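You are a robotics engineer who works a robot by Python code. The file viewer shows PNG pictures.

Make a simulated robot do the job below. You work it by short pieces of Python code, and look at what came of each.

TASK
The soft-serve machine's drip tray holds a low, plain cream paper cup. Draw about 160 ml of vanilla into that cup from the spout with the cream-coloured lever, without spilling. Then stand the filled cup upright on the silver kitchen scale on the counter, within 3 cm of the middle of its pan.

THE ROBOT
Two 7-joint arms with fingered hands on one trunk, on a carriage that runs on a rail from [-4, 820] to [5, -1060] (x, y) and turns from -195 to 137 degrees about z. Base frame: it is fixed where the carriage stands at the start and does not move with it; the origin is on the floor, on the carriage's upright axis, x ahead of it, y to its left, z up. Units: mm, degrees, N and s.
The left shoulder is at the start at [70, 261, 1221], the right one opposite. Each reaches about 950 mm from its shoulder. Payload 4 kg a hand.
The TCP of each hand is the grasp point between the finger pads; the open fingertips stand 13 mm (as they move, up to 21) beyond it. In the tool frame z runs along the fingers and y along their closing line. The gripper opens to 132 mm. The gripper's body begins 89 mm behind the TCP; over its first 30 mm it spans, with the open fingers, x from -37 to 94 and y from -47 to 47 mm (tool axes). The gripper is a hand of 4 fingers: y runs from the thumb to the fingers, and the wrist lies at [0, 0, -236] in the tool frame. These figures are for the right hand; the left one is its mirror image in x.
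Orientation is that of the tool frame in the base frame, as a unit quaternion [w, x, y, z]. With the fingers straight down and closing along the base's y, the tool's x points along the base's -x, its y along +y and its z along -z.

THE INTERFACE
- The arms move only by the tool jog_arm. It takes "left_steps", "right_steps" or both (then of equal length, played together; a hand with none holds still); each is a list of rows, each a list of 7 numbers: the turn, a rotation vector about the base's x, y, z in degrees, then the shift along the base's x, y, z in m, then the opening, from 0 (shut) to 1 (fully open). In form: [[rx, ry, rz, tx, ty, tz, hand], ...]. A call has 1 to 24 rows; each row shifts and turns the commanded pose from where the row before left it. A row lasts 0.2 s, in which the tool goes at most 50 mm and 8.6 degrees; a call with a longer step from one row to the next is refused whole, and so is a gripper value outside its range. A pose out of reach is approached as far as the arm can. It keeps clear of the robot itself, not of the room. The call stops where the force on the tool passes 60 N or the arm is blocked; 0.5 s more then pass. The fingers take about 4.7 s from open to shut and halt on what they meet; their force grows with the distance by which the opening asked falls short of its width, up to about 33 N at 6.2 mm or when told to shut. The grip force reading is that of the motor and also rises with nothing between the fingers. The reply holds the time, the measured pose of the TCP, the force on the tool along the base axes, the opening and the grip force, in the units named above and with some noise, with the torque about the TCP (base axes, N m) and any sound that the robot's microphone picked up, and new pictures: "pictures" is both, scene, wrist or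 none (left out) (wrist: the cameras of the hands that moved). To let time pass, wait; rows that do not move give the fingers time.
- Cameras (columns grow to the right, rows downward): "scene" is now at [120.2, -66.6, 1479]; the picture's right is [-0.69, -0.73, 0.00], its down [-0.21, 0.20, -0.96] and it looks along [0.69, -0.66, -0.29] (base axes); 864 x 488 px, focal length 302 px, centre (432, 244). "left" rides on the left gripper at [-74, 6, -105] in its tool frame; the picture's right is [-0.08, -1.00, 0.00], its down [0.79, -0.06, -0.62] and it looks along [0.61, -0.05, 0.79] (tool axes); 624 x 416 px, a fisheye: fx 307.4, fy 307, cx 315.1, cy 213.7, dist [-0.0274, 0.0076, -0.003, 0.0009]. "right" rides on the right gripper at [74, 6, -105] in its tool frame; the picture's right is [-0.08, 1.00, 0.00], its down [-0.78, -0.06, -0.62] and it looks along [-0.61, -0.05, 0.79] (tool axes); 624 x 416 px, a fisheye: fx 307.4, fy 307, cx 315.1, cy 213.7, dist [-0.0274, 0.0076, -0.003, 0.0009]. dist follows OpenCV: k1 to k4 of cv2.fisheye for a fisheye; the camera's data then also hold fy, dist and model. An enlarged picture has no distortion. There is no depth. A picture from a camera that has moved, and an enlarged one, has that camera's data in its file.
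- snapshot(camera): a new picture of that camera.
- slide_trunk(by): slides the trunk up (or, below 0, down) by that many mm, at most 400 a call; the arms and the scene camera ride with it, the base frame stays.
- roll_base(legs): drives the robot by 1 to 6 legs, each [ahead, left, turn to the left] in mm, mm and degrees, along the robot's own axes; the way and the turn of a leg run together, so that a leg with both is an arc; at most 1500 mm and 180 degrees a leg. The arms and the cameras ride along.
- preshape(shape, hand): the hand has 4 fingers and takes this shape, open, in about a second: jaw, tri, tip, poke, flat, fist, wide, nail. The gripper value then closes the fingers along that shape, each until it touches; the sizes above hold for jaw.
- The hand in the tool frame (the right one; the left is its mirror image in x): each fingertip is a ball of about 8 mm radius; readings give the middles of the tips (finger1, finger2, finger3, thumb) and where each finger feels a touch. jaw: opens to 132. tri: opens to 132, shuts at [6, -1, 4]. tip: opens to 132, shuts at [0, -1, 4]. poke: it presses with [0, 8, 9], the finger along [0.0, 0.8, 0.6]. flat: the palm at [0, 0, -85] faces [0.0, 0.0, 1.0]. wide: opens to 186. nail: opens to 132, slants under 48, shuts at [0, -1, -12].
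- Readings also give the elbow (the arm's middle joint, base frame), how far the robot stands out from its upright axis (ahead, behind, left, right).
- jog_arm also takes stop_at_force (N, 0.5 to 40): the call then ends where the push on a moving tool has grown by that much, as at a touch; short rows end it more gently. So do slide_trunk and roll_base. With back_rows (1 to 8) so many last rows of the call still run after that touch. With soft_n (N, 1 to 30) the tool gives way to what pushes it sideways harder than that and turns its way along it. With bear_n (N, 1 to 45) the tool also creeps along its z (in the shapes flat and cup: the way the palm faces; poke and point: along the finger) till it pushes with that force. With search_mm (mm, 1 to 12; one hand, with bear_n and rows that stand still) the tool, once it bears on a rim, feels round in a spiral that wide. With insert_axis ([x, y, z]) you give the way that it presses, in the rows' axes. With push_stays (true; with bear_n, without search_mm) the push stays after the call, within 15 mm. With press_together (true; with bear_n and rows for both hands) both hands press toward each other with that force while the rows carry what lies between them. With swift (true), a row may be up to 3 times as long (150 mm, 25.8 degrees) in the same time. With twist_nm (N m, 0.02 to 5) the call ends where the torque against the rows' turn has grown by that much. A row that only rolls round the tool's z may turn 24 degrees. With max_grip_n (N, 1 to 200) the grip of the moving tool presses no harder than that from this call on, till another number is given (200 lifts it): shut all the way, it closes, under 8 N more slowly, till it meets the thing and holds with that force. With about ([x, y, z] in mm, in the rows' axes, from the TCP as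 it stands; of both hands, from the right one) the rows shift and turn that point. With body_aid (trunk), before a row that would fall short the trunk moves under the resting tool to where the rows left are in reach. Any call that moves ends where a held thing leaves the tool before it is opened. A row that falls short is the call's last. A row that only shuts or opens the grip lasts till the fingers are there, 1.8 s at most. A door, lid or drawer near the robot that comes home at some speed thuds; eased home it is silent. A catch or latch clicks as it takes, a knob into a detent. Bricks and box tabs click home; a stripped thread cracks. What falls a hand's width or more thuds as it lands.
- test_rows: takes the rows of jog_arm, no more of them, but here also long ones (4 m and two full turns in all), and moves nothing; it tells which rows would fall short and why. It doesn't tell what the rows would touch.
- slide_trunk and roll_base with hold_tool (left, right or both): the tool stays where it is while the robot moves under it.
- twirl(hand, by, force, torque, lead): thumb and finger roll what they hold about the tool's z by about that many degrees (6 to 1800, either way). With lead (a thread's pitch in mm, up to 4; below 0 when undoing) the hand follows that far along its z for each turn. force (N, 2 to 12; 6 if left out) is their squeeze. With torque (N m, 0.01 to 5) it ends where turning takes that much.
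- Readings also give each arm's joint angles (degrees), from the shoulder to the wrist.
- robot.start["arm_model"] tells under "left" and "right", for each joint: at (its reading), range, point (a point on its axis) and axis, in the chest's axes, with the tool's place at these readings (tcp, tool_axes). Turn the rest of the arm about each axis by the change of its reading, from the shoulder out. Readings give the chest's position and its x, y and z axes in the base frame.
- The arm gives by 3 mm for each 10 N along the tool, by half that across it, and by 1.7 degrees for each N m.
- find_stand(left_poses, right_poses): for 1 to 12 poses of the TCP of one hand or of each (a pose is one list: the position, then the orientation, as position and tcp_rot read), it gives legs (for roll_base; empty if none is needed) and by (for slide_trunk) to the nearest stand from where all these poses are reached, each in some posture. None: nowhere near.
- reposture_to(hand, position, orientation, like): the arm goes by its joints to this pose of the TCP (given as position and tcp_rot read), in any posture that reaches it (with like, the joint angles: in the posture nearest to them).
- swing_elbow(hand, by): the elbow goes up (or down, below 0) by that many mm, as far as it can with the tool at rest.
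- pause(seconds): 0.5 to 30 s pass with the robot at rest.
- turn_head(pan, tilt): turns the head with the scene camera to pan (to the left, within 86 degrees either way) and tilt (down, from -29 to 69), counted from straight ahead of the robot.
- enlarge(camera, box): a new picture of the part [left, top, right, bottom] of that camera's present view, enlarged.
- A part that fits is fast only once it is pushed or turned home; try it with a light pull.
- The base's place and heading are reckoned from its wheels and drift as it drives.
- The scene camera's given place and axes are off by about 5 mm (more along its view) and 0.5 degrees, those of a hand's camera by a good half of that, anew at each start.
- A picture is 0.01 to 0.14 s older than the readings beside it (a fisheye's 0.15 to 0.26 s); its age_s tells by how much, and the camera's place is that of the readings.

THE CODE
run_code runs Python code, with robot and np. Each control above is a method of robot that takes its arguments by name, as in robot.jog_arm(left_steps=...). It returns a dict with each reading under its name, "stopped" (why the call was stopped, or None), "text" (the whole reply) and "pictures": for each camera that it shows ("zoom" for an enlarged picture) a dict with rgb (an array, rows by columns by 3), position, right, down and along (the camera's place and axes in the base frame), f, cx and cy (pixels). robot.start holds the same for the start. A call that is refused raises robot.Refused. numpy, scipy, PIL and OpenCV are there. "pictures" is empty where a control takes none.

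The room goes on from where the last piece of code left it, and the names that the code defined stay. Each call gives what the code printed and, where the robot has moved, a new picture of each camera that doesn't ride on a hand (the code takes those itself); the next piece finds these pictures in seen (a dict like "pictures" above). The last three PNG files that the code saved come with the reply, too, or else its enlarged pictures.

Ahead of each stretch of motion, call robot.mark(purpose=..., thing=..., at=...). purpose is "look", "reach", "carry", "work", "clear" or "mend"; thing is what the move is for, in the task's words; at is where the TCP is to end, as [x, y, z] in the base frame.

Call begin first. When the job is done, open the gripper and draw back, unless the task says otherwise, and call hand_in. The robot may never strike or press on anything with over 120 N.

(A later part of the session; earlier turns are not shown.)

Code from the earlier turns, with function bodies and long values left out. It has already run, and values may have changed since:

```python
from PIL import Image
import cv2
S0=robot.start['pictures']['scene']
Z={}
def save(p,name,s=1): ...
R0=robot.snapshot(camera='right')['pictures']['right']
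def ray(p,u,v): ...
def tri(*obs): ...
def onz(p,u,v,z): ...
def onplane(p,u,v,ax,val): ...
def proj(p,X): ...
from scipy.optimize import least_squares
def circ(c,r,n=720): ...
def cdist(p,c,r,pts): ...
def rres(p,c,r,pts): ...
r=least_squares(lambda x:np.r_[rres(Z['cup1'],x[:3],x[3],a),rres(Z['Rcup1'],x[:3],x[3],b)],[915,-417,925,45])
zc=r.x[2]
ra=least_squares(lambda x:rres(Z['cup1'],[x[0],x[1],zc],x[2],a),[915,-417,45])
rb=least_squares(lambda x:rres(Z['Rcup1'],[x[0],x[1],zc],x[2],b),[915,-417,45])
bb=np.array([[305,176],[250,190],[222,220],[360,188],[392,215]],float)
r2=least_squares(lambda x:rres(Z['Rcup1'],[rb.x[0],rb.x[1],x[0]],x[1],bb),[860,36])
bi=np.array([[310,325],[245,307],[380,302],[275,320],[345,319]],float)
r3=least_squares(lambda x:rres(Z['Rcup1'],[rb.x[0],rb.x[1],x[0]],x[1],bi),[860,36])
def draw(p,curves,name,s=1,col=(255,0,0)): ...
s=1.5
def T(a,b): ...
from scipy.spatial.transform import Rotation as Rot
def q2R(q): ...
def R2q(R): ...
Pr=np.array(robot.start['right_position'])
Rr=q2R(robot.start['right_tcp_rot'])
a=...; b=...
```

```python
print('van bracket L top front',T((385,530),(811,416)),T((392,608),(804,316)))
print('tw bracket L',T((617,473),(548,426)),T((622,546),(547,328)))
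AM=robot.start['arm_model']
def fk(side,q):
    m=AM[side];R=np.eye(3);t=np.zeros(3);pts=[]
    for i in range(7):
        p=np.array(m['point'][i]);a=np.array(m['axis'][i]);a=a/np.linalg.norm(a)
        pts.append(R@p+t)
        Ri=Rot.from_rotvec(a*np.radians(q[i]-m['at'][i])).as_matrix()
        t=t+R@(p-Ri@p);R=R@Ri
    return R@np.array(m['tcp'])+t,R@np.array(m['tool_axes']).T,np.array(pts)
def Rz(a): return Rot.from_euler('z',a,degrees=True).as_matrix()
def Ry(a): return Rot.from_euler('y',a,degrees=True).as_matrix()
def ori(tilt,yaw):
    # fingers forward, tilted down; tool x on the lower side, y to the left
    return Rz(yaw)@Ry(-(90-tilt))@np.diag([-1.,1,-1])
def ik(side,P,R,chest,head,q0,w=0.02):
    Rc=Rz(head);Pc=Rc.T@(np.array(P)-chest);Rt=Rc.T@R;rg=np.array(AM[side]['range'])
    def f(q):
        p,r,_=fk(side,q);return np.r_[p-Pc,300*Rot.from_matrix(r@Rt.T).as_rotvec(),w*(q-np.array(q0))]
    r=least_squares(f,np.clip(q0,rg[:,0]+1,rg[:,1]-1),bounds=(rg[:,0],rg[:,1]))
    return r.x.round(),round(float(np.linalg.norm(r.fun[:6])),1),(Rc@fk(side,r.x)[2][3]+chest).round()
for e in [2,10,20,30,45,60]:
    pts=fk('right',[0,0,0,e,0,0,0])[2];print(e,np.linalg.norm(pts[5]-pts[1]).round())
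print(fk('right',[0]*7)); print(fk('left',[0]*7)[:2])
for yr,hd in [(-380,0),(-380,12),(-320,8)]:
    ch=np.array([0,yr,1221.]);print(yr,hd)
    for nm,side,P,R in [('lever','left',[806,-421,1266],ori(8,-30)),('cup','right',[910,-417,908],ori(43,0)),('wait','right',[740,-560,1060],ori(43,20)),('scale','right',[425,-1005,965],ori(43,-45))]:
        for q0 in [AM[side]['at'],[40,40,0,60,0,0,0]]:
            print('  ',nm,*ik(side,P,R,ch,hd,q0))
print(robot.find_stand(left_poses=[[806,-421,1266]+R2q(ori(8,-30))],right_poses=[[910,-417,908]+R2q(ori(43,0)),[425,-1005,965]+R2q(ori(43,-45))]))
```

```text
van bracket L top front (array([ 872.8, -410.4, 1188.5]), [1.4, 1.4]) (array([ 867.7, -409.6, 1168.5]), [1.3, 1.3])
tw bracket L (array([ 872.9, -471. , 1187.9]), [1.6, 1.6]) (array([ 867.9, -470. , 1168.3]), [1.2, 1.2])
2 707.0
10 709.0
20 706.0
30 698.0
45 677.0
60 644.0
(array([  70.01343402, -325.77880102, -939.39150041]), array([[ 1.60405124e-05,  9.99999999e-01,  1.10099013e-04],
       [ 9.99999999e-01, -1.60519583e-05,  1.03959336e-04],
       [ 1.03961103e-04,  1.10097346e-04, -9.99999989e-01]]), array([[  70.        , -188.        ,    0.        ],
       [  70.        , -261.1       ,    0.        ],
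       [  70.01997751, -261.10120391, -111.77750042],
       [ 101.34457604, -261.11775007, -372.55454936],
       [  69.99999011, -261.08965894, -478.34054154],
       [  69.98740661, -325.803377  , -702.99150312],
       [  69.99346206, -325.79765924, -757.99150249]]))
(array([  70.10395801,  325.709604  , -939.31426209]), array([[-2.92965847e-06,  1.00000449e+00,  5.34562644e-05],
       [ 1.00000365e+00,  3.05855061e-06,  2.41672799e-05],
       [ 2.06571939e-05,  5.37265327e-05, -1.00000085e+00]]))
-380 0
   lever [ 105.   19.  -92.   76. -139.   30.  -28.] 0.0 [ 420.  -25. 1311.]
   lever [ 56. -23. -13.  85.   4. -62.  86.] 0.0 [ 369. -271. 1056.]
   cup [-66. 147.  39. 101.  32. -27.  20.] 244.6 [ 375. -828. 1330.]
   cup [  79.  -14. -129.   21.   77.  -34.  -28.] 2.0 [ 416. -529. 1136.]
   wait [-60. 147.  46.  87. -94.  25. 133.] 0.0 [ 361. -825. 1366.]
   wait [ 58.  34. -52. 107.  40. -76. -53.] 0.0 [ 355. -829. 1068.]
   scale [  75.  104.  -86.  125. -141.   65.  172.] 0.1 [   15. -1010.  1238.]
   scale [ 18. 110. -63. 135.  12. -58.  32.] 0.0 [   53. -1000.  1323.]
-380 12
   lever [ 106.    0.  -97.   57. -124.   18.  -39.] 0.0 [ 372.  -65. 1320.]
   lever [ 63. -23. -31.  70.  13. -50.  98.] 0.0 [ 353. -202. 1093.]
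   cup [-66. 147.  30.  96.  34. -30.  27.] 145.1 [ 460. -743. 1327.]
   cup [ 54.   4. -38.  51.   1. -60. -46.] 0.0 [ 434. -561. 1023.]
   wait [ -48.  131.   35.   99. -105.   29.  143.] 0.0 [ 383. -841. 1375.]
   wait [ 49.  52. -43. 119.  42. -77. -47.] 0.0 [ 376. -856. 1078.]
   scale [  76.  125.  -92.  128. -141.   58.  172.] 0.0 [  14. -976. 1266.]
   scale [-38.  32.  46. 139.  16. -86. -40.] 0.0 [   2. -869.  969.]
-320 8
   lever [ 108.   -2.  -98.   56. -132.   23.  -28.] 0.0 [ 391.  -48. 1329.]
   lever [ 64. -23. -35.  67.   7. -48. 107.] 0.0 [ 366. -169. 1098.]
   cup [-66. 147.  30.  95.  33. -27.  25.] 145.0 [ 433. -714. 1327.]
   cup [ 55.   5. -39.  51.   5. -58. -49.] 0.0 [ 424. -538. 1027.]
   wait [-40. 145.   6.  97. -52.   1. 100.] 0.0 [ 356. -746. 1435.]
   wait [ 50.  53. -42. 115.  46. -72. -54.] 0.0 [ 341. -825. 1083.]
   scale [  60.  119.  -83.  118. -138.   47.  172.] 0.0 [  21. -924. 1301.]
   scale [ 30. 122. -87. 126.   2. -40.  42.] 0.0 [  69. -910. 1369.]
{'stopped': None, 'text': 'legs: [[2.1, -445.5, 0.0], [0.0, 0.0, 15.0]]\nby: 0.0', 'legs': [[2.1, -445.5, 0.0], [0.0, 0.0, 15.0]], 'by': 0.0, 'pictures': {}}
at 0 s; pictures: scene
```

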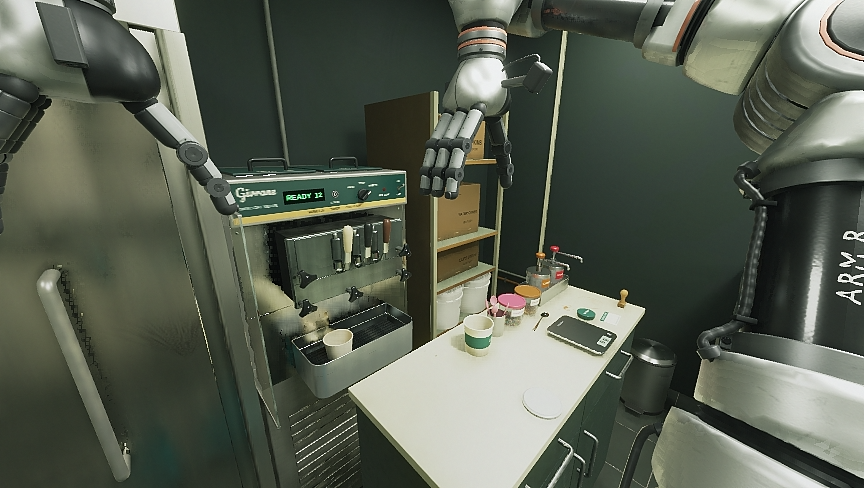

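```python
robot.mark(purpose='reach',thing='cream-coloured lever',at=[478,-312,1432])
r=robot.roll_base(legs=[[1.5,-380,0],[0,0,14]])
print(r['text'])
S1=r['pictures']['scene']
```

```text
time: 3.9
left_position: [480.0, -301.9, 1432.7]
left_tcp_rot: [0.0, -0.13, 0.992, 0.0]
left_wrist_force: [0.3, 0.3, 0.8]
left_wrist_torque: [-0.02, -0.01, -0.01]
left_opening: 131.9
left_finger_force: 0.1
left_shape: jaw
left_fingertips: [[-23.2, 73.6, 4.8], [0.0, 74.0, 5.0], [23.5, 74.3, 5.0], [0.1, -76.2, 4.5]]
left_joint angles: [143.1, -8.1, -119.5, 34.8, -31.0, 115.1, -47.7]
left_elbow: [248.5, -126.1, 1505.3]
right_position: [475.6, -672.3, 1441.5]
right_tcp_rot: [0.0, -0.127, 0.992, 0.0]
right_wrist_force: [0.1, 0.0, -0.7]
right_wrist_torque: [0.0, -0.01, 0.02]
right_opening: 132.0
right_finger_force: 0.0
right_shape: jaw
right_fingertips: [[22.7, 73.7, 4.8], [0.3, 73.6, 5.0], [-23.3, 74.0, 5.5], [0.1, -75.0, 4.0]]
right_joint angles: [2.7, 146.7, 11.3, 76.0, -34.4, 110.6, 91.6]
right_elbow: [199.9, -800.6, 1536.1]
trunk travel left (down, up): [-699.0, 241.0]
robot x, y, heading: [1.1, -377.7, 14.6]
stands out: [582.0, 339.0, 1395.0, 894.0]
chest position: [2.2, -378.1, 1220.3]
chest axes: [[0.9676, 0.2527, 0.0001], [-0.2527, 0.9676, -0.0001], [-0.0001, 0.0001, 1.0]]
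head pan, tilt: [-43.5, 16.9]
at 4 s; pictures: scene
```

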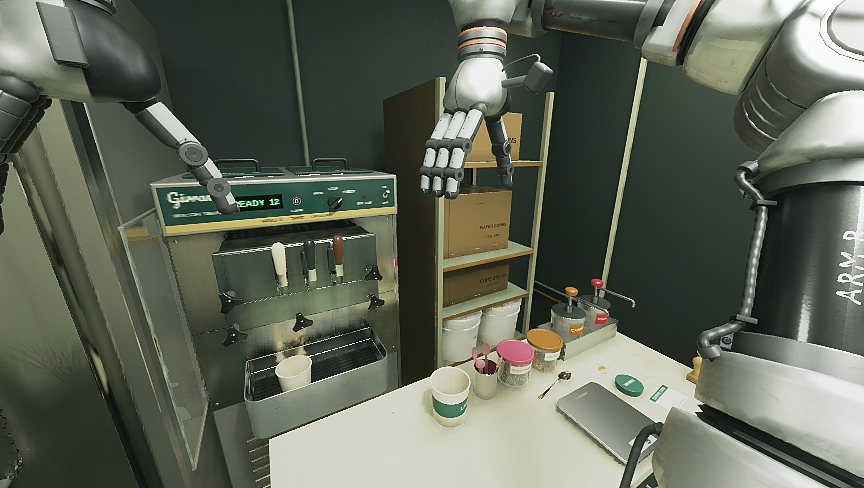

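```python
cur=r
def zoom(cam,box,name,s=1):
    Z[name]=robot.enlarge(camera=cam,box=[int(b) for b in box])['pictures']['zoom'];save(Z[name],name+'.png',s);return Z[name]
R1=robot.snapshot(camera='right')['pictures']['right']
zoom('scene',[205,225,395,345],'lev2',1.5)
zoom('scene',[230,305,400,440],'cup2',1.5)
save(R1,'R1.png',1.5)
print(S1['position'])
```

```text
[ 134.9 -412.1 1479. ]
at 4 s; pictures: lev2.png, cup2.png, R1.png
```

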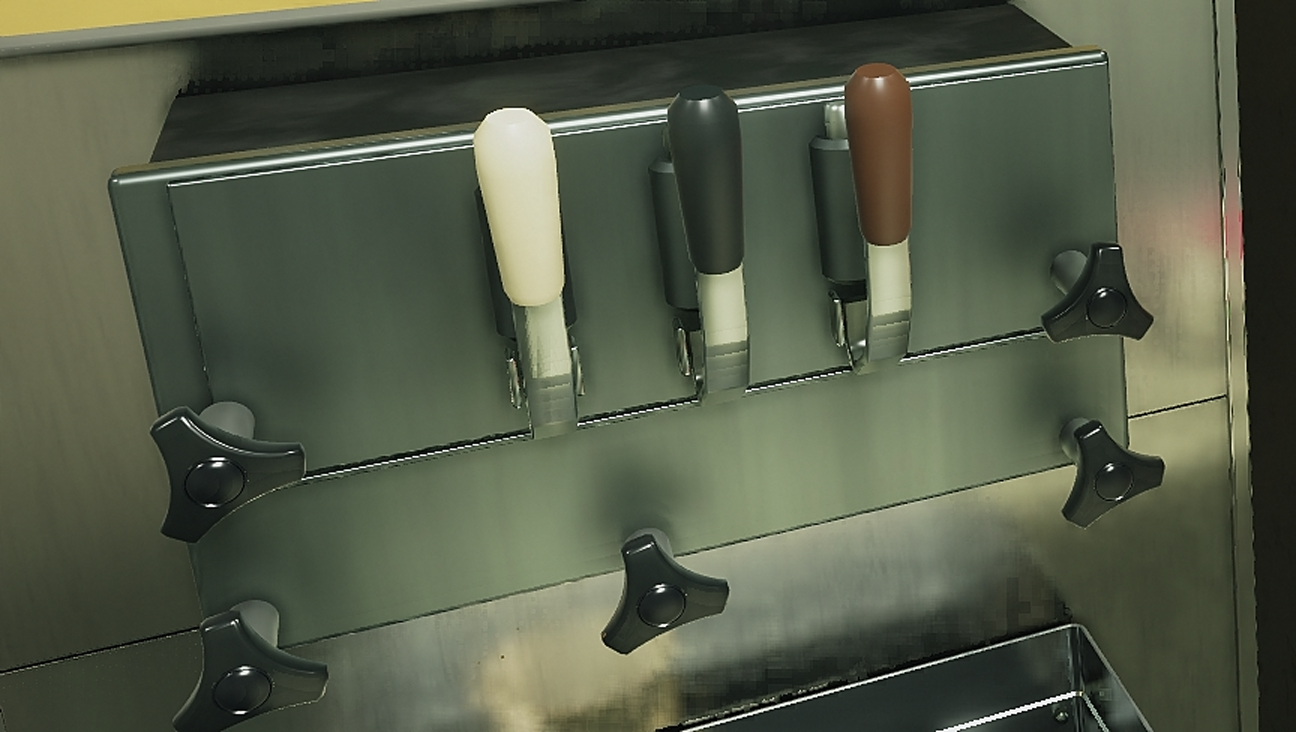

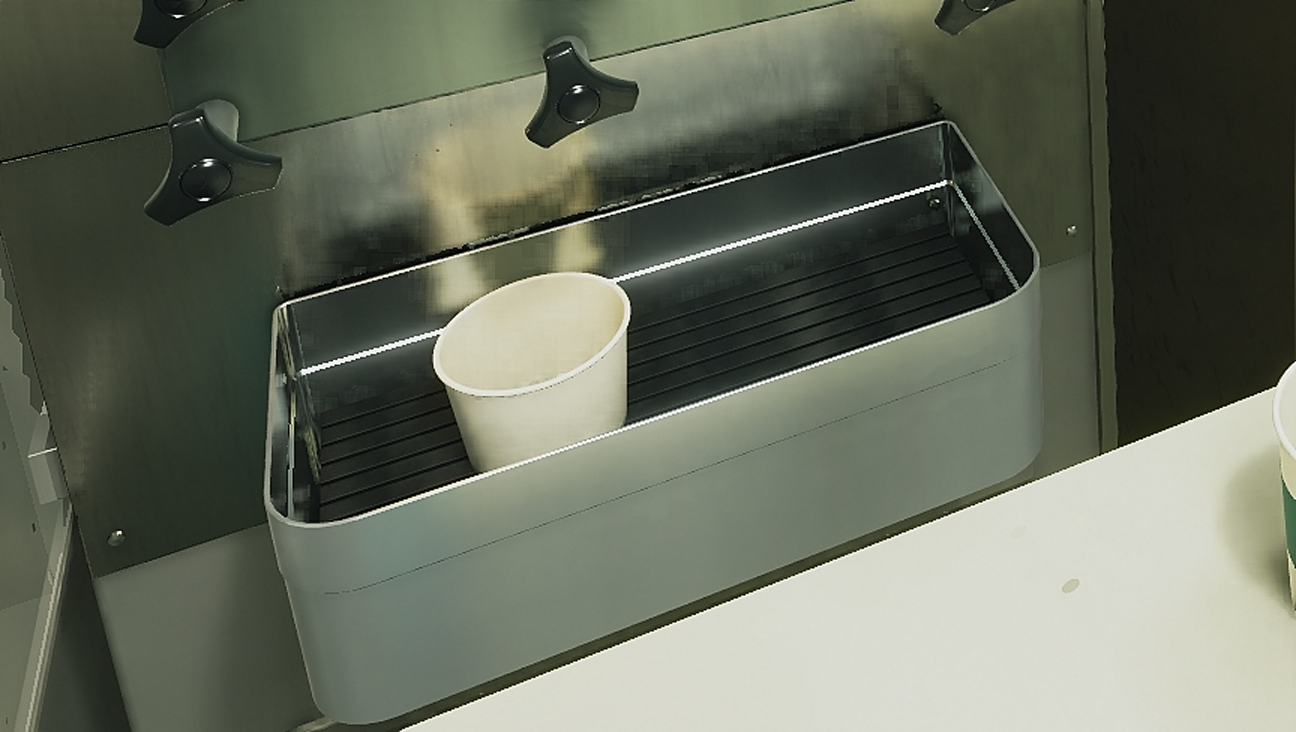

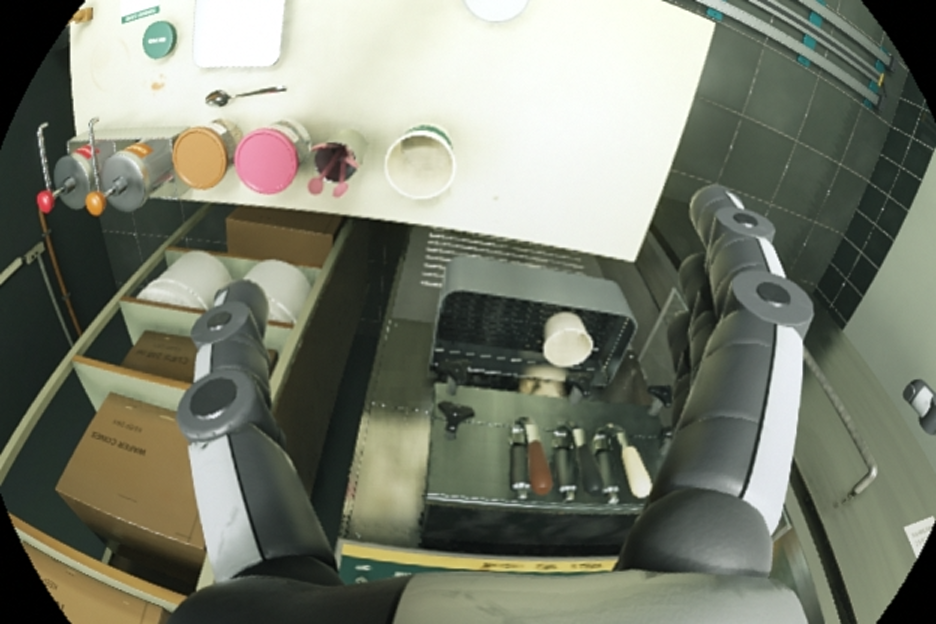

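```python
zoom('right',[280,235,460,350],'Rlev2',1.5)
zoom('right',[280,150,440,280],'Rcup2',1.5)
zoom('scene',[540,360,680,480],'sc1',1.5)
```

```text
at 4 s; pictures: Rlev2.png, Rcup2.png, sc1.png
```

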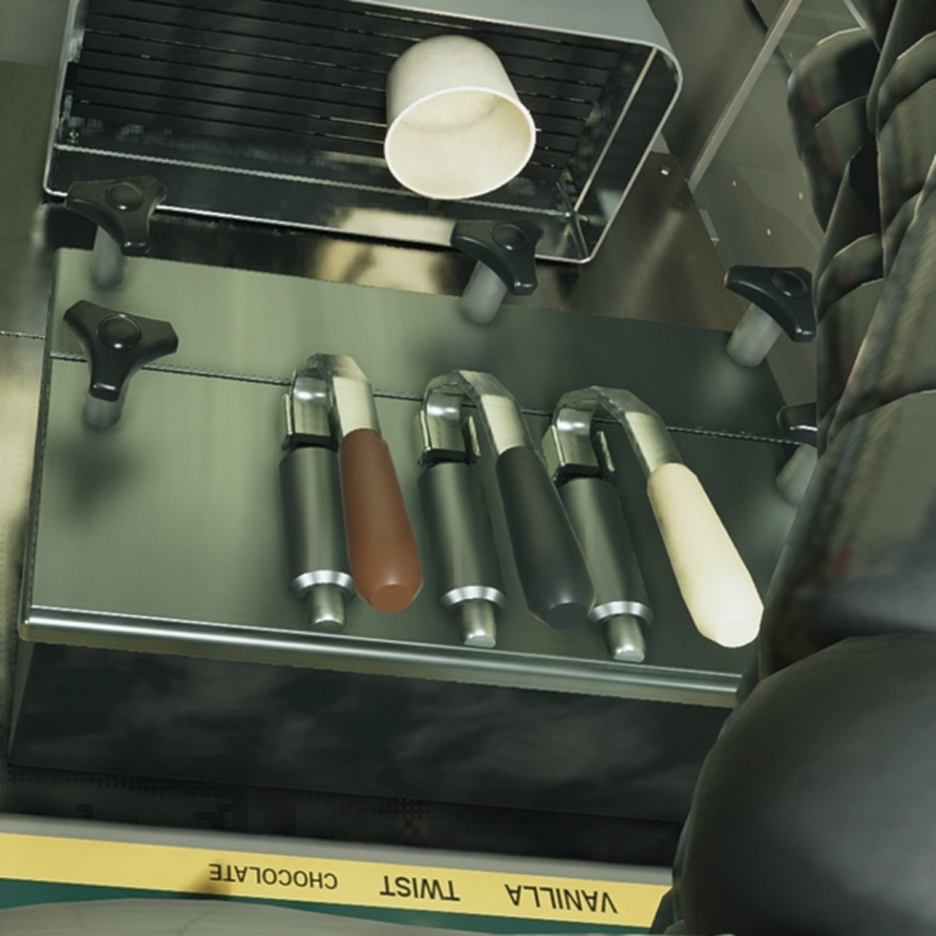

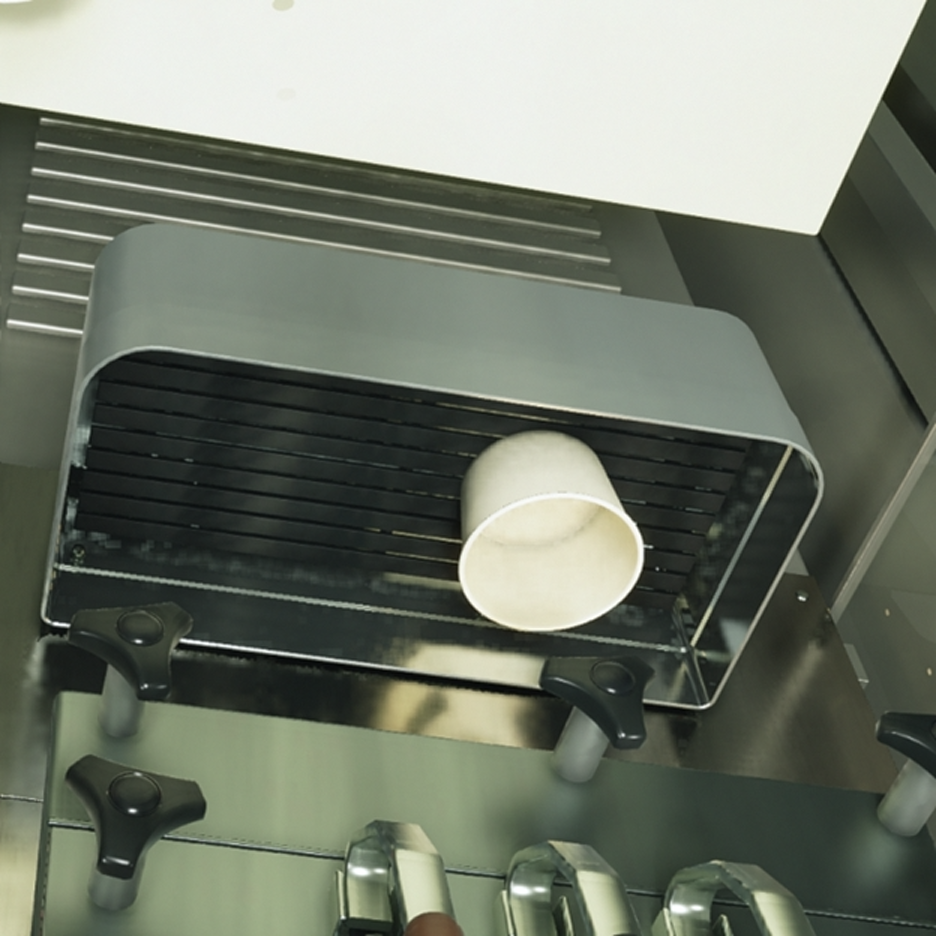

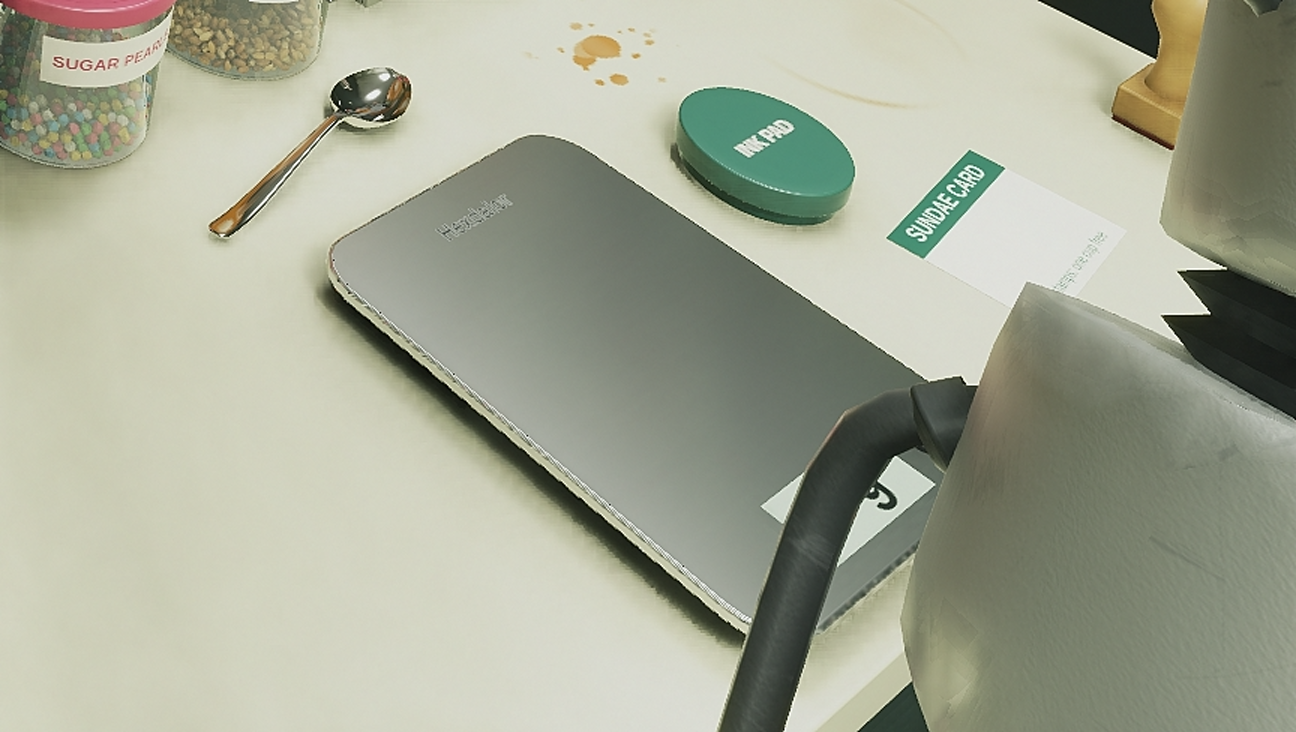

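```python
def d15(u,v): return ((u+.5)/1.5-.5,(v+.5)/1.5-.5)
META={'lev0':('scene',0),'lev1':('scene',0),'cup0':('scene',0),'cup1':('scene',0),'cnt0':('scene',0),'Rcup':('right',0),'Rlev':('right',0),'Rlev1':('right',0),'Rcup1':('right',0),'Rsc':('right',0),
 'lev2':('scene',1),'cup2':('scene',1),'sc1':('scene',1),'Rlev2':('right',1),'Rcup2':('right',1)}
OBS={
'van':[('lev1',*d15(530,100)),('Rlev1',*d15(754,736)),('lev2',*d15(511,115)),('Rlev2',*d15(735,632))],
'tw':[('lev1',*d15(775,60)),('Rlev1',*d15(420,748)),('lev2',*d15(700,92)),('Rlev2',*d15(566,614))],
'ch':[('lev1',*d15(995,20)),('Rlev1',*d15(96,760)),('lev2',*d15(877,70)),('Rlev2',*d15(391,598))],
'kM':[('lev0',461,387),('Rlev',337,152),('lev2',*d15(661,605)),('Rcup2',*d15(614,676))],
'kLB':[('lev0',265,445),('Rlev',515,146),('lev2',*d15(242,690)),('Rlev2',*d15(791,283))],
'kLT':[('lev0',261,323),('Rlev',524,236),('lev2',*d15(215,482))],
'kRT':[('lev0',666,209),('Rlev',79,259),('lev2',*d15(1107,307)),('Rcup2',*d15(134,792))],
'kRB':[('lev0',664,309),('Rlev',104,169),('lev2',*d15(1114,481)),('Rcup2',*d15(140,627))],
'corner':[('cup0',425,436),('Rcup',458,115),('Rcup2',*d15(818,234))],
'spot':[('cup0',813,291),('Rcup',59,58),('cup2',*d15(1071,586)),('Rcup2',*d15(283,4))],
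'trayL':[('cup0',175,222),('Rcup',520,418),('cup2',*d15(277,306)),('Rcup2',*d15(708,707))],
'trayR':[('cup0',594,57),('Rcup',78,441),('cup2',*d15(947,122)),('Rcup2',*d15(45,621))],
'screw':[('cup0',58,412),('Rcup',604,322),('cup2',*d15(116,538)),('Rcup2',*d15(802,596))],
'cup':[('cup1',413.5,185),('Rcup1',312.5,355),('cup2',*d15(532,333)),('Rcup2',*d15(551,562))],
'stain':[('cnt0',470,189),('Rsc',328,598),('sc1',*d15(597,47))],
'ink':[('cnt0',520,201),('Rsc',296,561),('sc1',*d15(766,142))],
'plunger':[('lev1',*d15(382,183)),('Rlev1',*d15(772,762)),('Rlev2',*d15(629,655))],
}
CI={'scene':0,'right':6,'left':12}
def corr(p,cam,st,x):
    c=x[CI[cam]:CI[cam]+6];A=np.stack([p['right'],p['down'],p['along']],1)
    pos=np.array(p['position'])+A@c[:3];A=A@Rot.from_rotvec(np.radians(c[3:])).as_matrix()
    if st==0:
        Rd=Rz(x[20]);pos=Rd@pos+[x[18],x[19],0];A=Rd@A
    q=dict(p);q.update(position=pos,right=A[:,0],down=A[:,1],along=A[:,2]);return q
def bundle():
    names=list(OBS);X0=np.array([tri(*[(Z[k],u,v) for k,u,v in OBS[n]])[0] for n in names])
    sig=np.array([3,3,5,.35,.35,.35]+[2,2,3,.2,.2,.2]*2+[2,4,.3])
    def f(x):
        C={k:corr(Z[k],*META[k],x) for k in META};out=[x[:21]/sig]
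        for i,n in enumerate(names):
            X=x[21+3*i:24+3*i]
            for k,u,v in OBS[n]:
                o,d=ray(C[k],u,v);out.append(np.cross(X-o,d)/0.6)
        return np.concatenate(out)
    r=least_squares(f,np.r_[np.zeros(21),X0.ravel()],loss='soft_l1')
    sd=np.sqrt(np.diag(np.linalg.inv(r.jac.T@r.jac)))
    print('cal',r.x[:21].round(2),'rms',np.sqrt(np.mean(r.fun[21:]**2))*0.6)
    PT={n:r.x[21+3*i:24+3*i] for i,n in enumerate(names)}
    for i,n in enumerate(names): print(n,PT[n].round(1),sd[21+3*i:24+3*i].round(1))
    return r.x[:21],PT
np.set_printoptions(suppress=True,linewidth=160)
CAL,PT=bundle()
def C(k): return corr(Z[k],*META[k],CAL)
for uv in [(640,535),(728,595),(615,645)]: print('lobe',onplane(C('lev2'),*d15(*uv),0,PT['kM'][0]+3))
for uv in [(220,612),(328,682),(190,731)]: print('lobeLB',onplane(C('lev2'),*d15(*uv),0,PT['kLB'][0]+3))
for z in [920,925,930,935]: print(z,onz(C('cup2'),*d15(626,427),z),onz(C('Rcup2'),*d15(540,407),z),onz(C('Rcup1'),300,164,z))
```

```text
cal [ 0.45  0.49  0.05 -0.01  0.13  0.07  0.49  0.31 -0.11  0.04  0.08 -0.07  0.   -0.   -0.    0.   -0.   -0.    1.94 -0.56 -0.04] rms 0.3630067809850355
van [ 798.4 -421.4 1301.7] [4.4 3.  3.2]
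tw [ 798.3 -481.2 1301.4] [4.4 2.7 3.2]
ch [ 798.9 -541.1 1301.2] [4.4 2.4 3.2]
kM [ 826.8 -447.7 1093.7] [4.7 2.9 4.8]
kLB [ 825.5 -311.7 1101.2] [4.7 3.7 4.8]
kLT [ 822.9 -317.7 1181.8] [4.8 3.7 4.1]
kRT [ 823.8 -630.  1181.9] [4.8 2.5 4.1]
kRB [ 828.3 -630.2 1098.6] [4.7 2.6 4.7]
corner [ 726.9 -348.6  901.1] [4.  3.5 6.4]
spot [ 665.9 -602.9  899.3] [3.5 2.5 6.3]
trayL [ 990.3 -306.2  932.4] [6.3 4.1 6.6]
trayR [ 993.8 -656.4  929. ] [6.4 3.1 6.6]
screw [ 996.5 -219.2  823.3] [6.4 4.7 7.7]
cup [ 911.3 -416.9  928. ] [5.5 3.3 6.4]
stain [  524.9 -1172.7   900.1] [3.5 7.3 7. ]
ink [  444.5 -1156.7   917.3] [3.2 7.  6.7]
plunger [ 871.7 -420.8 1270.2] [5.1 3.1 3.5]
lobe [ 829.8 -443.7 1123.4]
lobe [ 829.8 -471.7 1089.3]
lobe [ 829.8 -429.7 1080. ]
lobeLB [ 828.5 -310.4 1131.1]
lobeLB [ 828.5 -336.9 1094.7]
lobeLB [ 828.5 -294.6 1088.8]
920 [ 831.3 -448.3  920. ] [ 827. -448.  920.] [ 826.7 -416.5  920. ]
925 [ 825. -448.  925.] [ 823.6 -449.9  925. ] [ 822.6 -416.4  925. ]
930 [ 818.8 -447.7  930. ] [ 820.2 -451.8  930. ] [ 818.5 -416.2  930. ]
935 [ 812.6 -447.4  935. ] [ 816.8 -453.7  935. ] [ 814.4 -416.1  935. ]
at 4 s; pictures: none, as the robot has not moved
```

```python
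from scipy.spatial.transform import Slerp
from scipy.interpolate import PchipInterpolator
def pose(side,r=None):
    r=r or cur;return np.array(r[side+'_position'],float),q2R(r[side+'_tcp_rot'])
def rows_from(Ps,Rs,gs):
    return [[*map(float,np.degrees(Rot.from_matrix(Rs[i]@Rs[i-1].T).as_rotvec())),*map(float,(np.array(Ps[i])-Ps[i-1])/1000),float(gs[i])] for i in range(1,len(Ps))]
def path(way,n,ease=True,rotw=5.0):
    # way: list of (P,R,g); smooth path through them in n rows
    P=np.array([w[0] for w in way],float);R=Rot.from_matrix([w[1] for w in way]);g=[w[2] for w in way]
    d=[max(np.linalg.norm(P[i+1]-P[i]),rotw*np.degrees((R[i+1]*R[i].inv()).magnitude()),1e-3) for i in range(len(way)-1)]
    s=np.r_[0,np.cumsum(d)];s/=s[-1]
    v=np.ones(n)
    if ease:
        k=np.arange(n);v=np.minimum(1,np.minimum((k+1)/3.,(n-k)/3.))
    t=np.clip(np.r_[0,np.cumsum(v)]/v.sum(),0,1)
    return rows_from(PchipInterpolator(s,P)(t),Slerp(s,R)(t).as_matrix(),np.interp(t,s,g))
def mx(rows): 
    a=np.array(rows);return np.linalg.norm(a[:,:3],axis=1).max().round(1),(np.linalg.norm(a[:,3:6],axis=1).max()*1000).round(1)
RL=ori(5,-30);GL=np.array([803,-421.3,1268.])
preL=GL-RL[:,2]*65
RW=ori(43,18);PW=np.array([735,-555,1050.])
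rl=path([(*pose('left'),1),(preL-RL[:,2]*50+[0,0,8],ori(12,-27),.5),(preL,RL,.38)],18)
rr=path([(*pose('right'),1),(PW,RW,.9)],18)
print(mx(rl),mx(rr))
print(robot.test_rows(left_steps=rl,right_steps=rr)['text'])
RC=ori(43,0);GC=np.array([909,-417,908.])
full=rows_from([pose('right')[0],PW,GC-RC[:,2]*130,GC,GC+[-45,0,72],[760,-430,1030],[480,-560,1080],[420,-1005,1000],[420,-1005,960]],[pose('right')[1],RW,RC,RC,RC,RC,ori(43,0),ori(43,-30),ori(43,-30)],[1]*9)
print(robot.test_rows(right_steps=full))
```

```text
(np.float64(6.1), np.float64(26.3)) (np.float64(2.9), np.float64(30.3))
every row is in reach
left fingertips at the last pose, as now bent (base frame): [[790.0, -329.0, 1296.0], [789.0, -328.0, 1273.0], [787.0, -327.0, 1251.0], [713.0, -457.0, 1273.0]]
right fingertips at the last pose, as now bent (base frame): [[701.0, -490.0, 1029.0], [716.0, -485.0, 1046.0], [731.0, -480.0, 1062.0], [761.0, -627.0, 1046.0]]
{'stopped': None, 'text': 'right hand would fall short: row 2, 3, 4, 5, 6, 7 (row 2: joint 1, 2, 7 at its end (1 is at the shoulder); short by 37.0 mm and 4.0 degrees; another posture of the arm reaches the last pose; with body_aid the robot looks for a place from which the rows are in reach)\nright fingertips at the last pose, as now bent (base frame): [[447.0, -936.0, 939.0], [461.0, -943.0, 956.0], [474.0, -951.0, 973.0], [386.0, -1072.0, 957.0]]', 'right hand would fall short': 'row 2, 3, 4, 5, 6, 7 (row 2: joint 1, 2, 7 at its end (1 is at the shoulder); short by 37.0 mm and 4.0 degrees; another posture of the arm reaches the last pose; with body_aid the robot looks for a place from which the rows are in reach)', 'right fingertips at the last pose, as now bent (base frame)': [[447.0, -936.0, 939.0], [461.0, -943.0, 956.0], [474.0, -951.0, 973.0], [386.0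, -1072.0, 957.0]], 'pictures': {}}
at 4 s; pictures: scene
```

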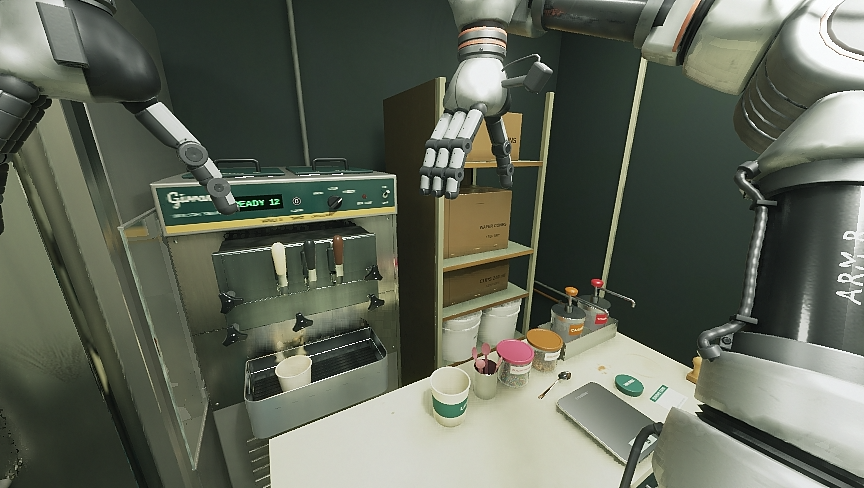

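```python
ch=np.array(cur['chest position']);hd=14.64
PW=np.array([715,-565,1075.])
seq=[('wait',PW,RW),('pre',GC-RC[:,2]*130,RC),('cup',GC,RC),('lift',GC+[-45,0,72],RC),('out',[760,-430,1040],RC),('mid',[600,-650,1100],ori(43,-8)),('mid2',[500,-850,1080],ori(43,-20)),('scale',[410,-1005,960],ori(43,-30))]
qs0=np.array(cur['right_joint angles'])
cands=[]
for q0 in [[85,50,-90,115,-110,40,150],[85,50,-90,115,70,-60,-30],[70,55,-70,115,60,-60,-40],[105,50,-105,115,90,-60,-30]]:
    print(q0);q=np.array(q0,float)
    for nm,P,R in seq:
        q,e,el=ik('right',P,R,ch,hd,q);print('  ',nm,q,e,el)
        if nm=='wait': qw=q.copy()
    cands.append(qw)
    for t in np.linspace(0,1,7):
        p,R,pts=fk('right',qs0+(qw-qs0)*t);print('     t',round(t,2),(Rz(hd)@p+ch).round(),'wrist',(Rz(hd)@pts[5]+ch).round(),'elb',(Rz(hd)@pts[3]+ch).round())
```

```text
[85, 50, -90, 115, -110, 40, 150]
   wait [  96.   70.  -90.  109. -116.   58.  133.] 0.0 [ 374. -901. 1237.]
   pre [  89.   35.  -91.   81. -135.   68.  161.] 0.0 [ 496. -713. 1212.]
   cup [  80.   23.  -89.   49. -133.   49.  147.] 0.0 [ 504. -639. 1159.]
   lift [  86.   31.  -90.   68. -133.   61.  154.] 0.0 [ 502. -686. 1199.]
   out [  93.   40.  -90.   95. -133.   77.  164.] 0.0 [ 485. -746. 1234.]
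   mid [ 100.   80.  -85.  132. -123.   87.  163.] 0.0 [ 317. -939. 1241.]
   mid2 [ 100.  120.  -84.  136. -119.   74.  142.] 0.0 [  67. -980. 1196.]
   scale [  97.  143. -103.  124. -126.   45.  128.] 0.0 [ -68. -924. 1179.]
     t 0.0 [ 477. -673. 1440.] wrist [ 477. -673. 1676.] elb [ 202. -802. 1536.]
     t 0.17 [ 488. -818. 1372.] wrist [ 455. -825. 1606.] elb [ 155. -888. 1473.]
     t 0.33 [ 507. -898. 1261.] wrist [ 457. -910. 1491.] elb [ 143. -947. 1388.]
     t 0.5 [ 554. -896. 1147.] wrist [ 488. -912. 1373.] elb [ 170. -976. 1303.]
     t 0.67 [ 619. -822. 1070.] wrist [ 529. -842. 1288.] elb [ 228. -975. 1240.]
     t 0.83 [ 680. -702. 1048.] wrist [ 554. -732. 1246.] elb [ 303. -948. 1217.]
     t 1.0 [ 711. -566. 1070.] wrist [ 548. -619. 1234.] elb [ 373. -902. 1237.]
[85, 50, -90, 115, 70, -60, -30]
   wait [ 85.  71. -89. 127.  45. -62. -26.] 0.0 [ 367. -906. 1207.]
   pre [ 80.  36. -93.  97.  33. -74.  -4.] 0.0 [ 489. -722. 1162.]
   cup [ 75.  25. -96.  65.  33. -54. -10.] 0.0 [ 495. -653. 1124.]
   lift [ 80.  32. -94.  84.  35. -67.  -8.] 0.0 [ 495. -696. 1158.]
   out [ 83.  41. -92. 111.  36. -83.  -1.] 0.0 [ 480. -754. 1183.]
   mid [  30.   51.  -17.  144.   30. -115.  -29.] 18.9 [ 348. -850. 1024.]
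   mid2 [   0.   37.   40.  144.   31. -115.  -63.] 43.8 [ 222. -839.  935.]
   scale [-17.  15.  66. 139.  29. -93. -85.] 0.0 [  81. -758.  880.]
     t 0.0 [ 477. -673. 1440.] wrist [ 477. -673. 1676.] elb [ 202. -802. 1536.]
     t 0.17 [ 538. -700. 1425.] wrist [ 460. -816. 1616.] elb [ 163. -885. 1476.]
     t 0.33 [ 607. -733. 1429.] wrist [ 465. -902. 1515.] elb [ 153. -943. 1394.]
     t 0.5 [ 682. -768. 1401.] wrist [ 496. -914. 1403.] elb [ 175. -974. 1311.]
     t 0.67 [ 752. -754. 1312.] wrist [ 538. -854. 1313.] elb [ 227. -975. 1243.]
     t 0.83 [ 774. -665. 1188.] wrist [ 564. -744. 1260.] elb [ 297. -950. 1207.]
     t 1.0 [ 718. -565. 1077.] wrist [ 553. -619. 1237.] elb [ 368. -906. 1208.]
[70, 55, -70, 115, 60, -60, -40]
   wait [ 68.  69. -69. 127.  45. -68. -30.] 0.0 [ 369. -901. 1171.]
   pre [ 70.  34. -78.  96.  28. -80. -12.] 0.0 [ 479. -714. 1112.]
   cup [ 68.  24. -82.  64.  27. -58. -18.] 0.0 [ 485. -647. 1091.]
   lift [ 71.  30. -80.  83.  29. -71. -16.] 0.0 [ 486. -688. 1114.]
   out [ 72.  39. -77. 110.  30. -89.  -9.] 0.0 [ 474. -744. 1130.]
   mid [  30.   51.  -17.  144.   30. -115.  -29.] 18.9 [ 348. -850. 1024.]
   mid2 [   0.   37.   40.  144.   31. -115.  -63.] 43.8 [ 222. -839.  935.]
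   scale [-17.  15.  66. 139.  29. -93. -85.] 0.0 [  81. -758.  880.]
     t 0.0 [ 477. -673. 1440.] wrist [ 477. -673. 1676.] elb [ 202. -802. 1536.]
     t 0.17 [ 546. -682. 1425.] wrist [ 470. -800. 1615.] elb [ 175. -882. 1477.]
     t 0.33 [ 618. -705. 1437.] wrist [ 480. -877. 1521.] elb [ 171. -939. 1400.]
     t 0.5 [ 693. -745. 1418.] wrist [ 507. -891. 1416.] elb [ 193. -970. 1318.]
     t 0.67 [ 759. -749. 1328.] wrist [ 542. -842. 1325.] elb [ 238. -972. 1245.]
     t 0.83 [ 779. -674. 1194.] wrist [ 564. -742. 1265.] elb [ 301. -947. 1193.]
     t 1.0 [ 717. -567. 1074.] wrist [ 553. -619. 1236.] elb [ 370. -901. 1171.]
[105, 50, -105, 115, 90, -60, -30]
   wait [ 100.   71. -107.  127.   45.  -58.  -22.] 0.0 [ 366. -907. 1237.]
   pre [  89.   36. -106.   98.   37.  -69.    4.] 0.0 [ 494. -721. 1207.]
   cup [  81.   25. -109.   66.   38.  -50.   -3.] 0.0 [ 502. -651. 1155.]
   lift [  88.   32. -107.   85.   39.  -62.   -1.] 0.0 [ 500. -695. 1199.]
   out [  94.   41. -106.  112.   39.  -77.    6.] 0.0 [ 482. -754. 1231.]
   mid [  30.   51.  -17.  144.   30. -115.  -29.] 18.9 [ 348. -850. 1024.]
   mid2 [   0.   37.   40.  144.   31. -115.  -63.] 43.8 [ 222. -839.  935.]
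   scale [-17.  15.  66. 139.  29. -93. -85.] 0.0 [  81. -758.  880.]
     t 0.0 [ 477. -673. 1440.] wrist [ 477. -673. 1676.] elb [ 202. -802. 1536.]
     t 0.17 [ 531. -717. 1424.] wrist [ 452. -831. 1615.] elb [ 152. -889. 1472.]
     t 0.33 [ 598. -758. 1418.] wrist [ 454. -925. 1503.] elb [ 139. -949. 1385.]
     t 0.5 [ 676. -786. 1380.] wrist [ 490. -932. 1384.] elb [ 165. -978. 1298.]
     t 0.67 [ 749. -752. 1290.] wrist [ 538. -859. 1295.] elb [ 224. -976. 1236.]
     t 0.83 [ 771. -650. 1175.] wrist [ 566. -740. 1251.] elb [ 299. -950. 1214.]
     t 1.0 [ 717. -568. 1072.] wrist [ 553. -620. 1234.] elb [ 367. -907. 1237.]
at 4 s; pictures: none, as the robot has not moved
```

```python
P1=np.array([650,-600,1130.]);R1w=ori(43,18)
qw,e,el=ik('right',P1,R1w,ch,hd,[88,72,-92,127,45,-62,-26]);print(qw,e,el)
HP=np.array([[x,y,13] for x in(-33,33) for y in(-85,82)]+[[97,6,-117],[83,6,-99]])
for t in np.linspace(0,1,11):
    p,R,pts=fk('right',qs0+(qw-qs0)*t);W=(Rz(hd)@(p+HP@R.T).T).T+ch
    print(round(t,1),(Rz(hd)@p+ch).round(),W.min(0).round(),W.max(0).round())
print('spoons',tri((S1,485,347),(S0,494,299)),'pump',tri((S1,597,282),(S0,554,248)),'jar',tri((S1,515,350),(S0,512,300)))
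```

```text
[ 94.  81. -88. 139.  55. -68. -28.] 0.0 [ 312. -943. 1227.]
0.0 [ 477. -673. 1440.] [ 381. -764. 1427.] [ 530. -585. 1557.]
0.1 [ 505. -681. 1432.] [ 393. -764. 1392.] [ 573. -593. 1511.]
0.2 [ 537. -688. 1440.] [ 417. -778. 1385.] [ 614. -608. 1476.]
0.3 [ 569. -703. 1456.] [ 450. -792. 1396.] [ 649. -633. 1504.]
0.4 [ 604. -728. 1465.] [ 489. -795. 1392.] [ 679. -658. 1521.]
0.5 [ 642. -754. 1453.] [ 528. -818. 1359.] [ 708. -676. 1515.]
0.6 [ 680. -765. 1414.] [ 563. -838. 1317.] [ 736. -681. 1480.]
0.7 [ 710. -747. 1350.] [ 583. -826. 1267.] [ 756. -661. 1419.]
0.8 [ 720. -701. 1274.] [ 580. -783. 1205.] [ 761. -614. 1336.]
0.9 [ 700. -644. 1197.] [ 552. -725. 1140.] [ 745. -559. 1241.]
1.0 [ 651. -601. 1129.] [ 505. -686. 1096.] [ 708. -513. 1144.]
spoons (array([ 636.7, -839.8, 1014. ]), [0.8, 0.8]) pump (array([  655.5, -1297.2,  1086.2]), [0.8, 0.8]) jar (array([ 620.9, -927.8,  984.6]), [0.5, 0.5])
at 4 s; pictures: none, as the robot has not moved
```

```python
robot.mark(purpose='reach',thing='cream paper cup',at=[650,-600,1130])
cur=robot.reposture_to(hand='right',position=P1.tolist(),orientation=R2q(R1w),like=[float(x) for x in qw])
print(cur['text'])
R2=robot.snapshot(camera='right')['pictures']['right'];save(R2,'R2.png',1.5)
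```

```text
time: 7.8
left_position: [479.9, -302.3, 1432.7]
left_tcp_rot: [0.0, -0.13, 0.992, 0.0]
left_wrist_force: [0.3, -0.3, 0.8]
left_wrist_torque: [0.02, 0.03, 0.01]
left_opening: 131.9
left_finger_force: 0.1
left_shape: jaw
left_fingertips: [[-23.2, 73.6, 4.8], [0.0, 74.0, 5.0], [23.5, 74.3, 5.0], [0.1, -76.2, 4.5]]
left_joint angles: [143.1, -8.1, -119.3, 34.8, -31.1, 115.1, -47.6]
left_elbow: [248.5, -126.1, 1505.3]
right_position: [648.7, -601.1, 1130.2]
right_tcp_rot: [0.394, -0.145, 0.905, 0.063]
right_wrist_force: [-0.6, 0.5, -0.4]
right_wrist_torque: [-0.02, 0.0, 0.01]
right_opening: 132.1
right_finger_force: 0.1
right_shape: jaw
right_fingertips: [[22.7, 73.7, 4.8], [0.3, 73.6, 5.0], [-23.3, 74.0, 5.5], [0.1, -75.0, 4.0]]
right_joint angles: [89.3, 81.3, -83.4, 139.3, 54.4, -68.0, -28.6]
right_elbow: [310.1, -942.6, 1222.5]
trunk travel left (down, up): [-699.0, 241.0]
robot x, y, heading: [1.1, -377.8, 14.6]
stands out: [598.0, 339.0, 1395.0, 894.0]
chest position: [2.2, -378.3, 1220.6]
chest axes: [[0.9676, 0.2527, 0.0001], [-0.2527, 0.9676, 0.0], [-0.0001, -0.0001, 1.0]]
head pan, tilt: [-43.5, 16.9]
at 8 s; pictures: scene, R2.png
```

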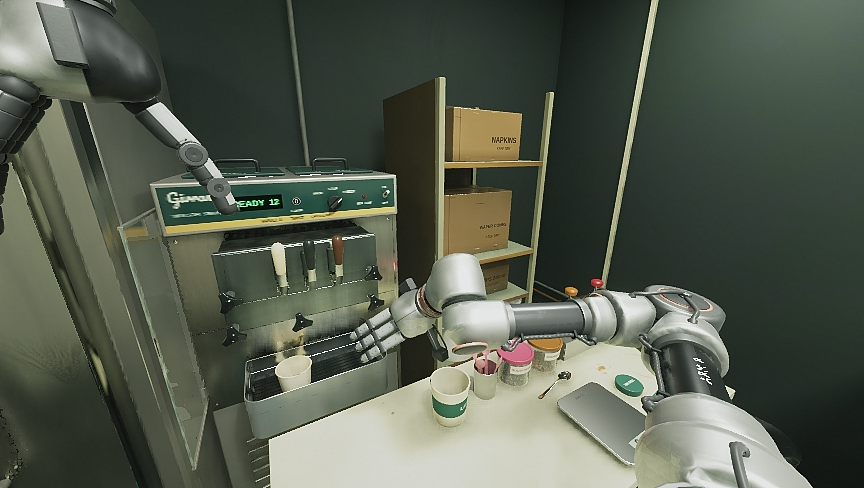

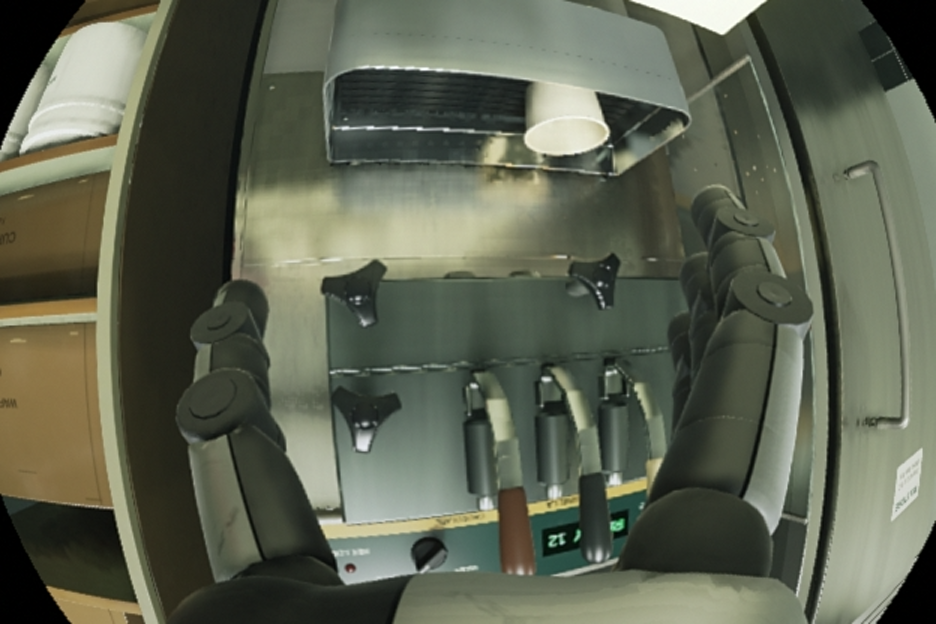

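```python
zoom('right',[280,130,430,230],'Rsp3',1.5)
zoom('right',[300,228,460,390],'Rlev3',1.5)
zoom('right',[335,30,425,125],'Rcup3',1.5)
for k in ['Rsp3','Rlev3','Rcup3']: META[k]=('right',1)
```

```text
at 8 s; pictures: Rsp3.png, Rlev3.png, Rcup3.png
```

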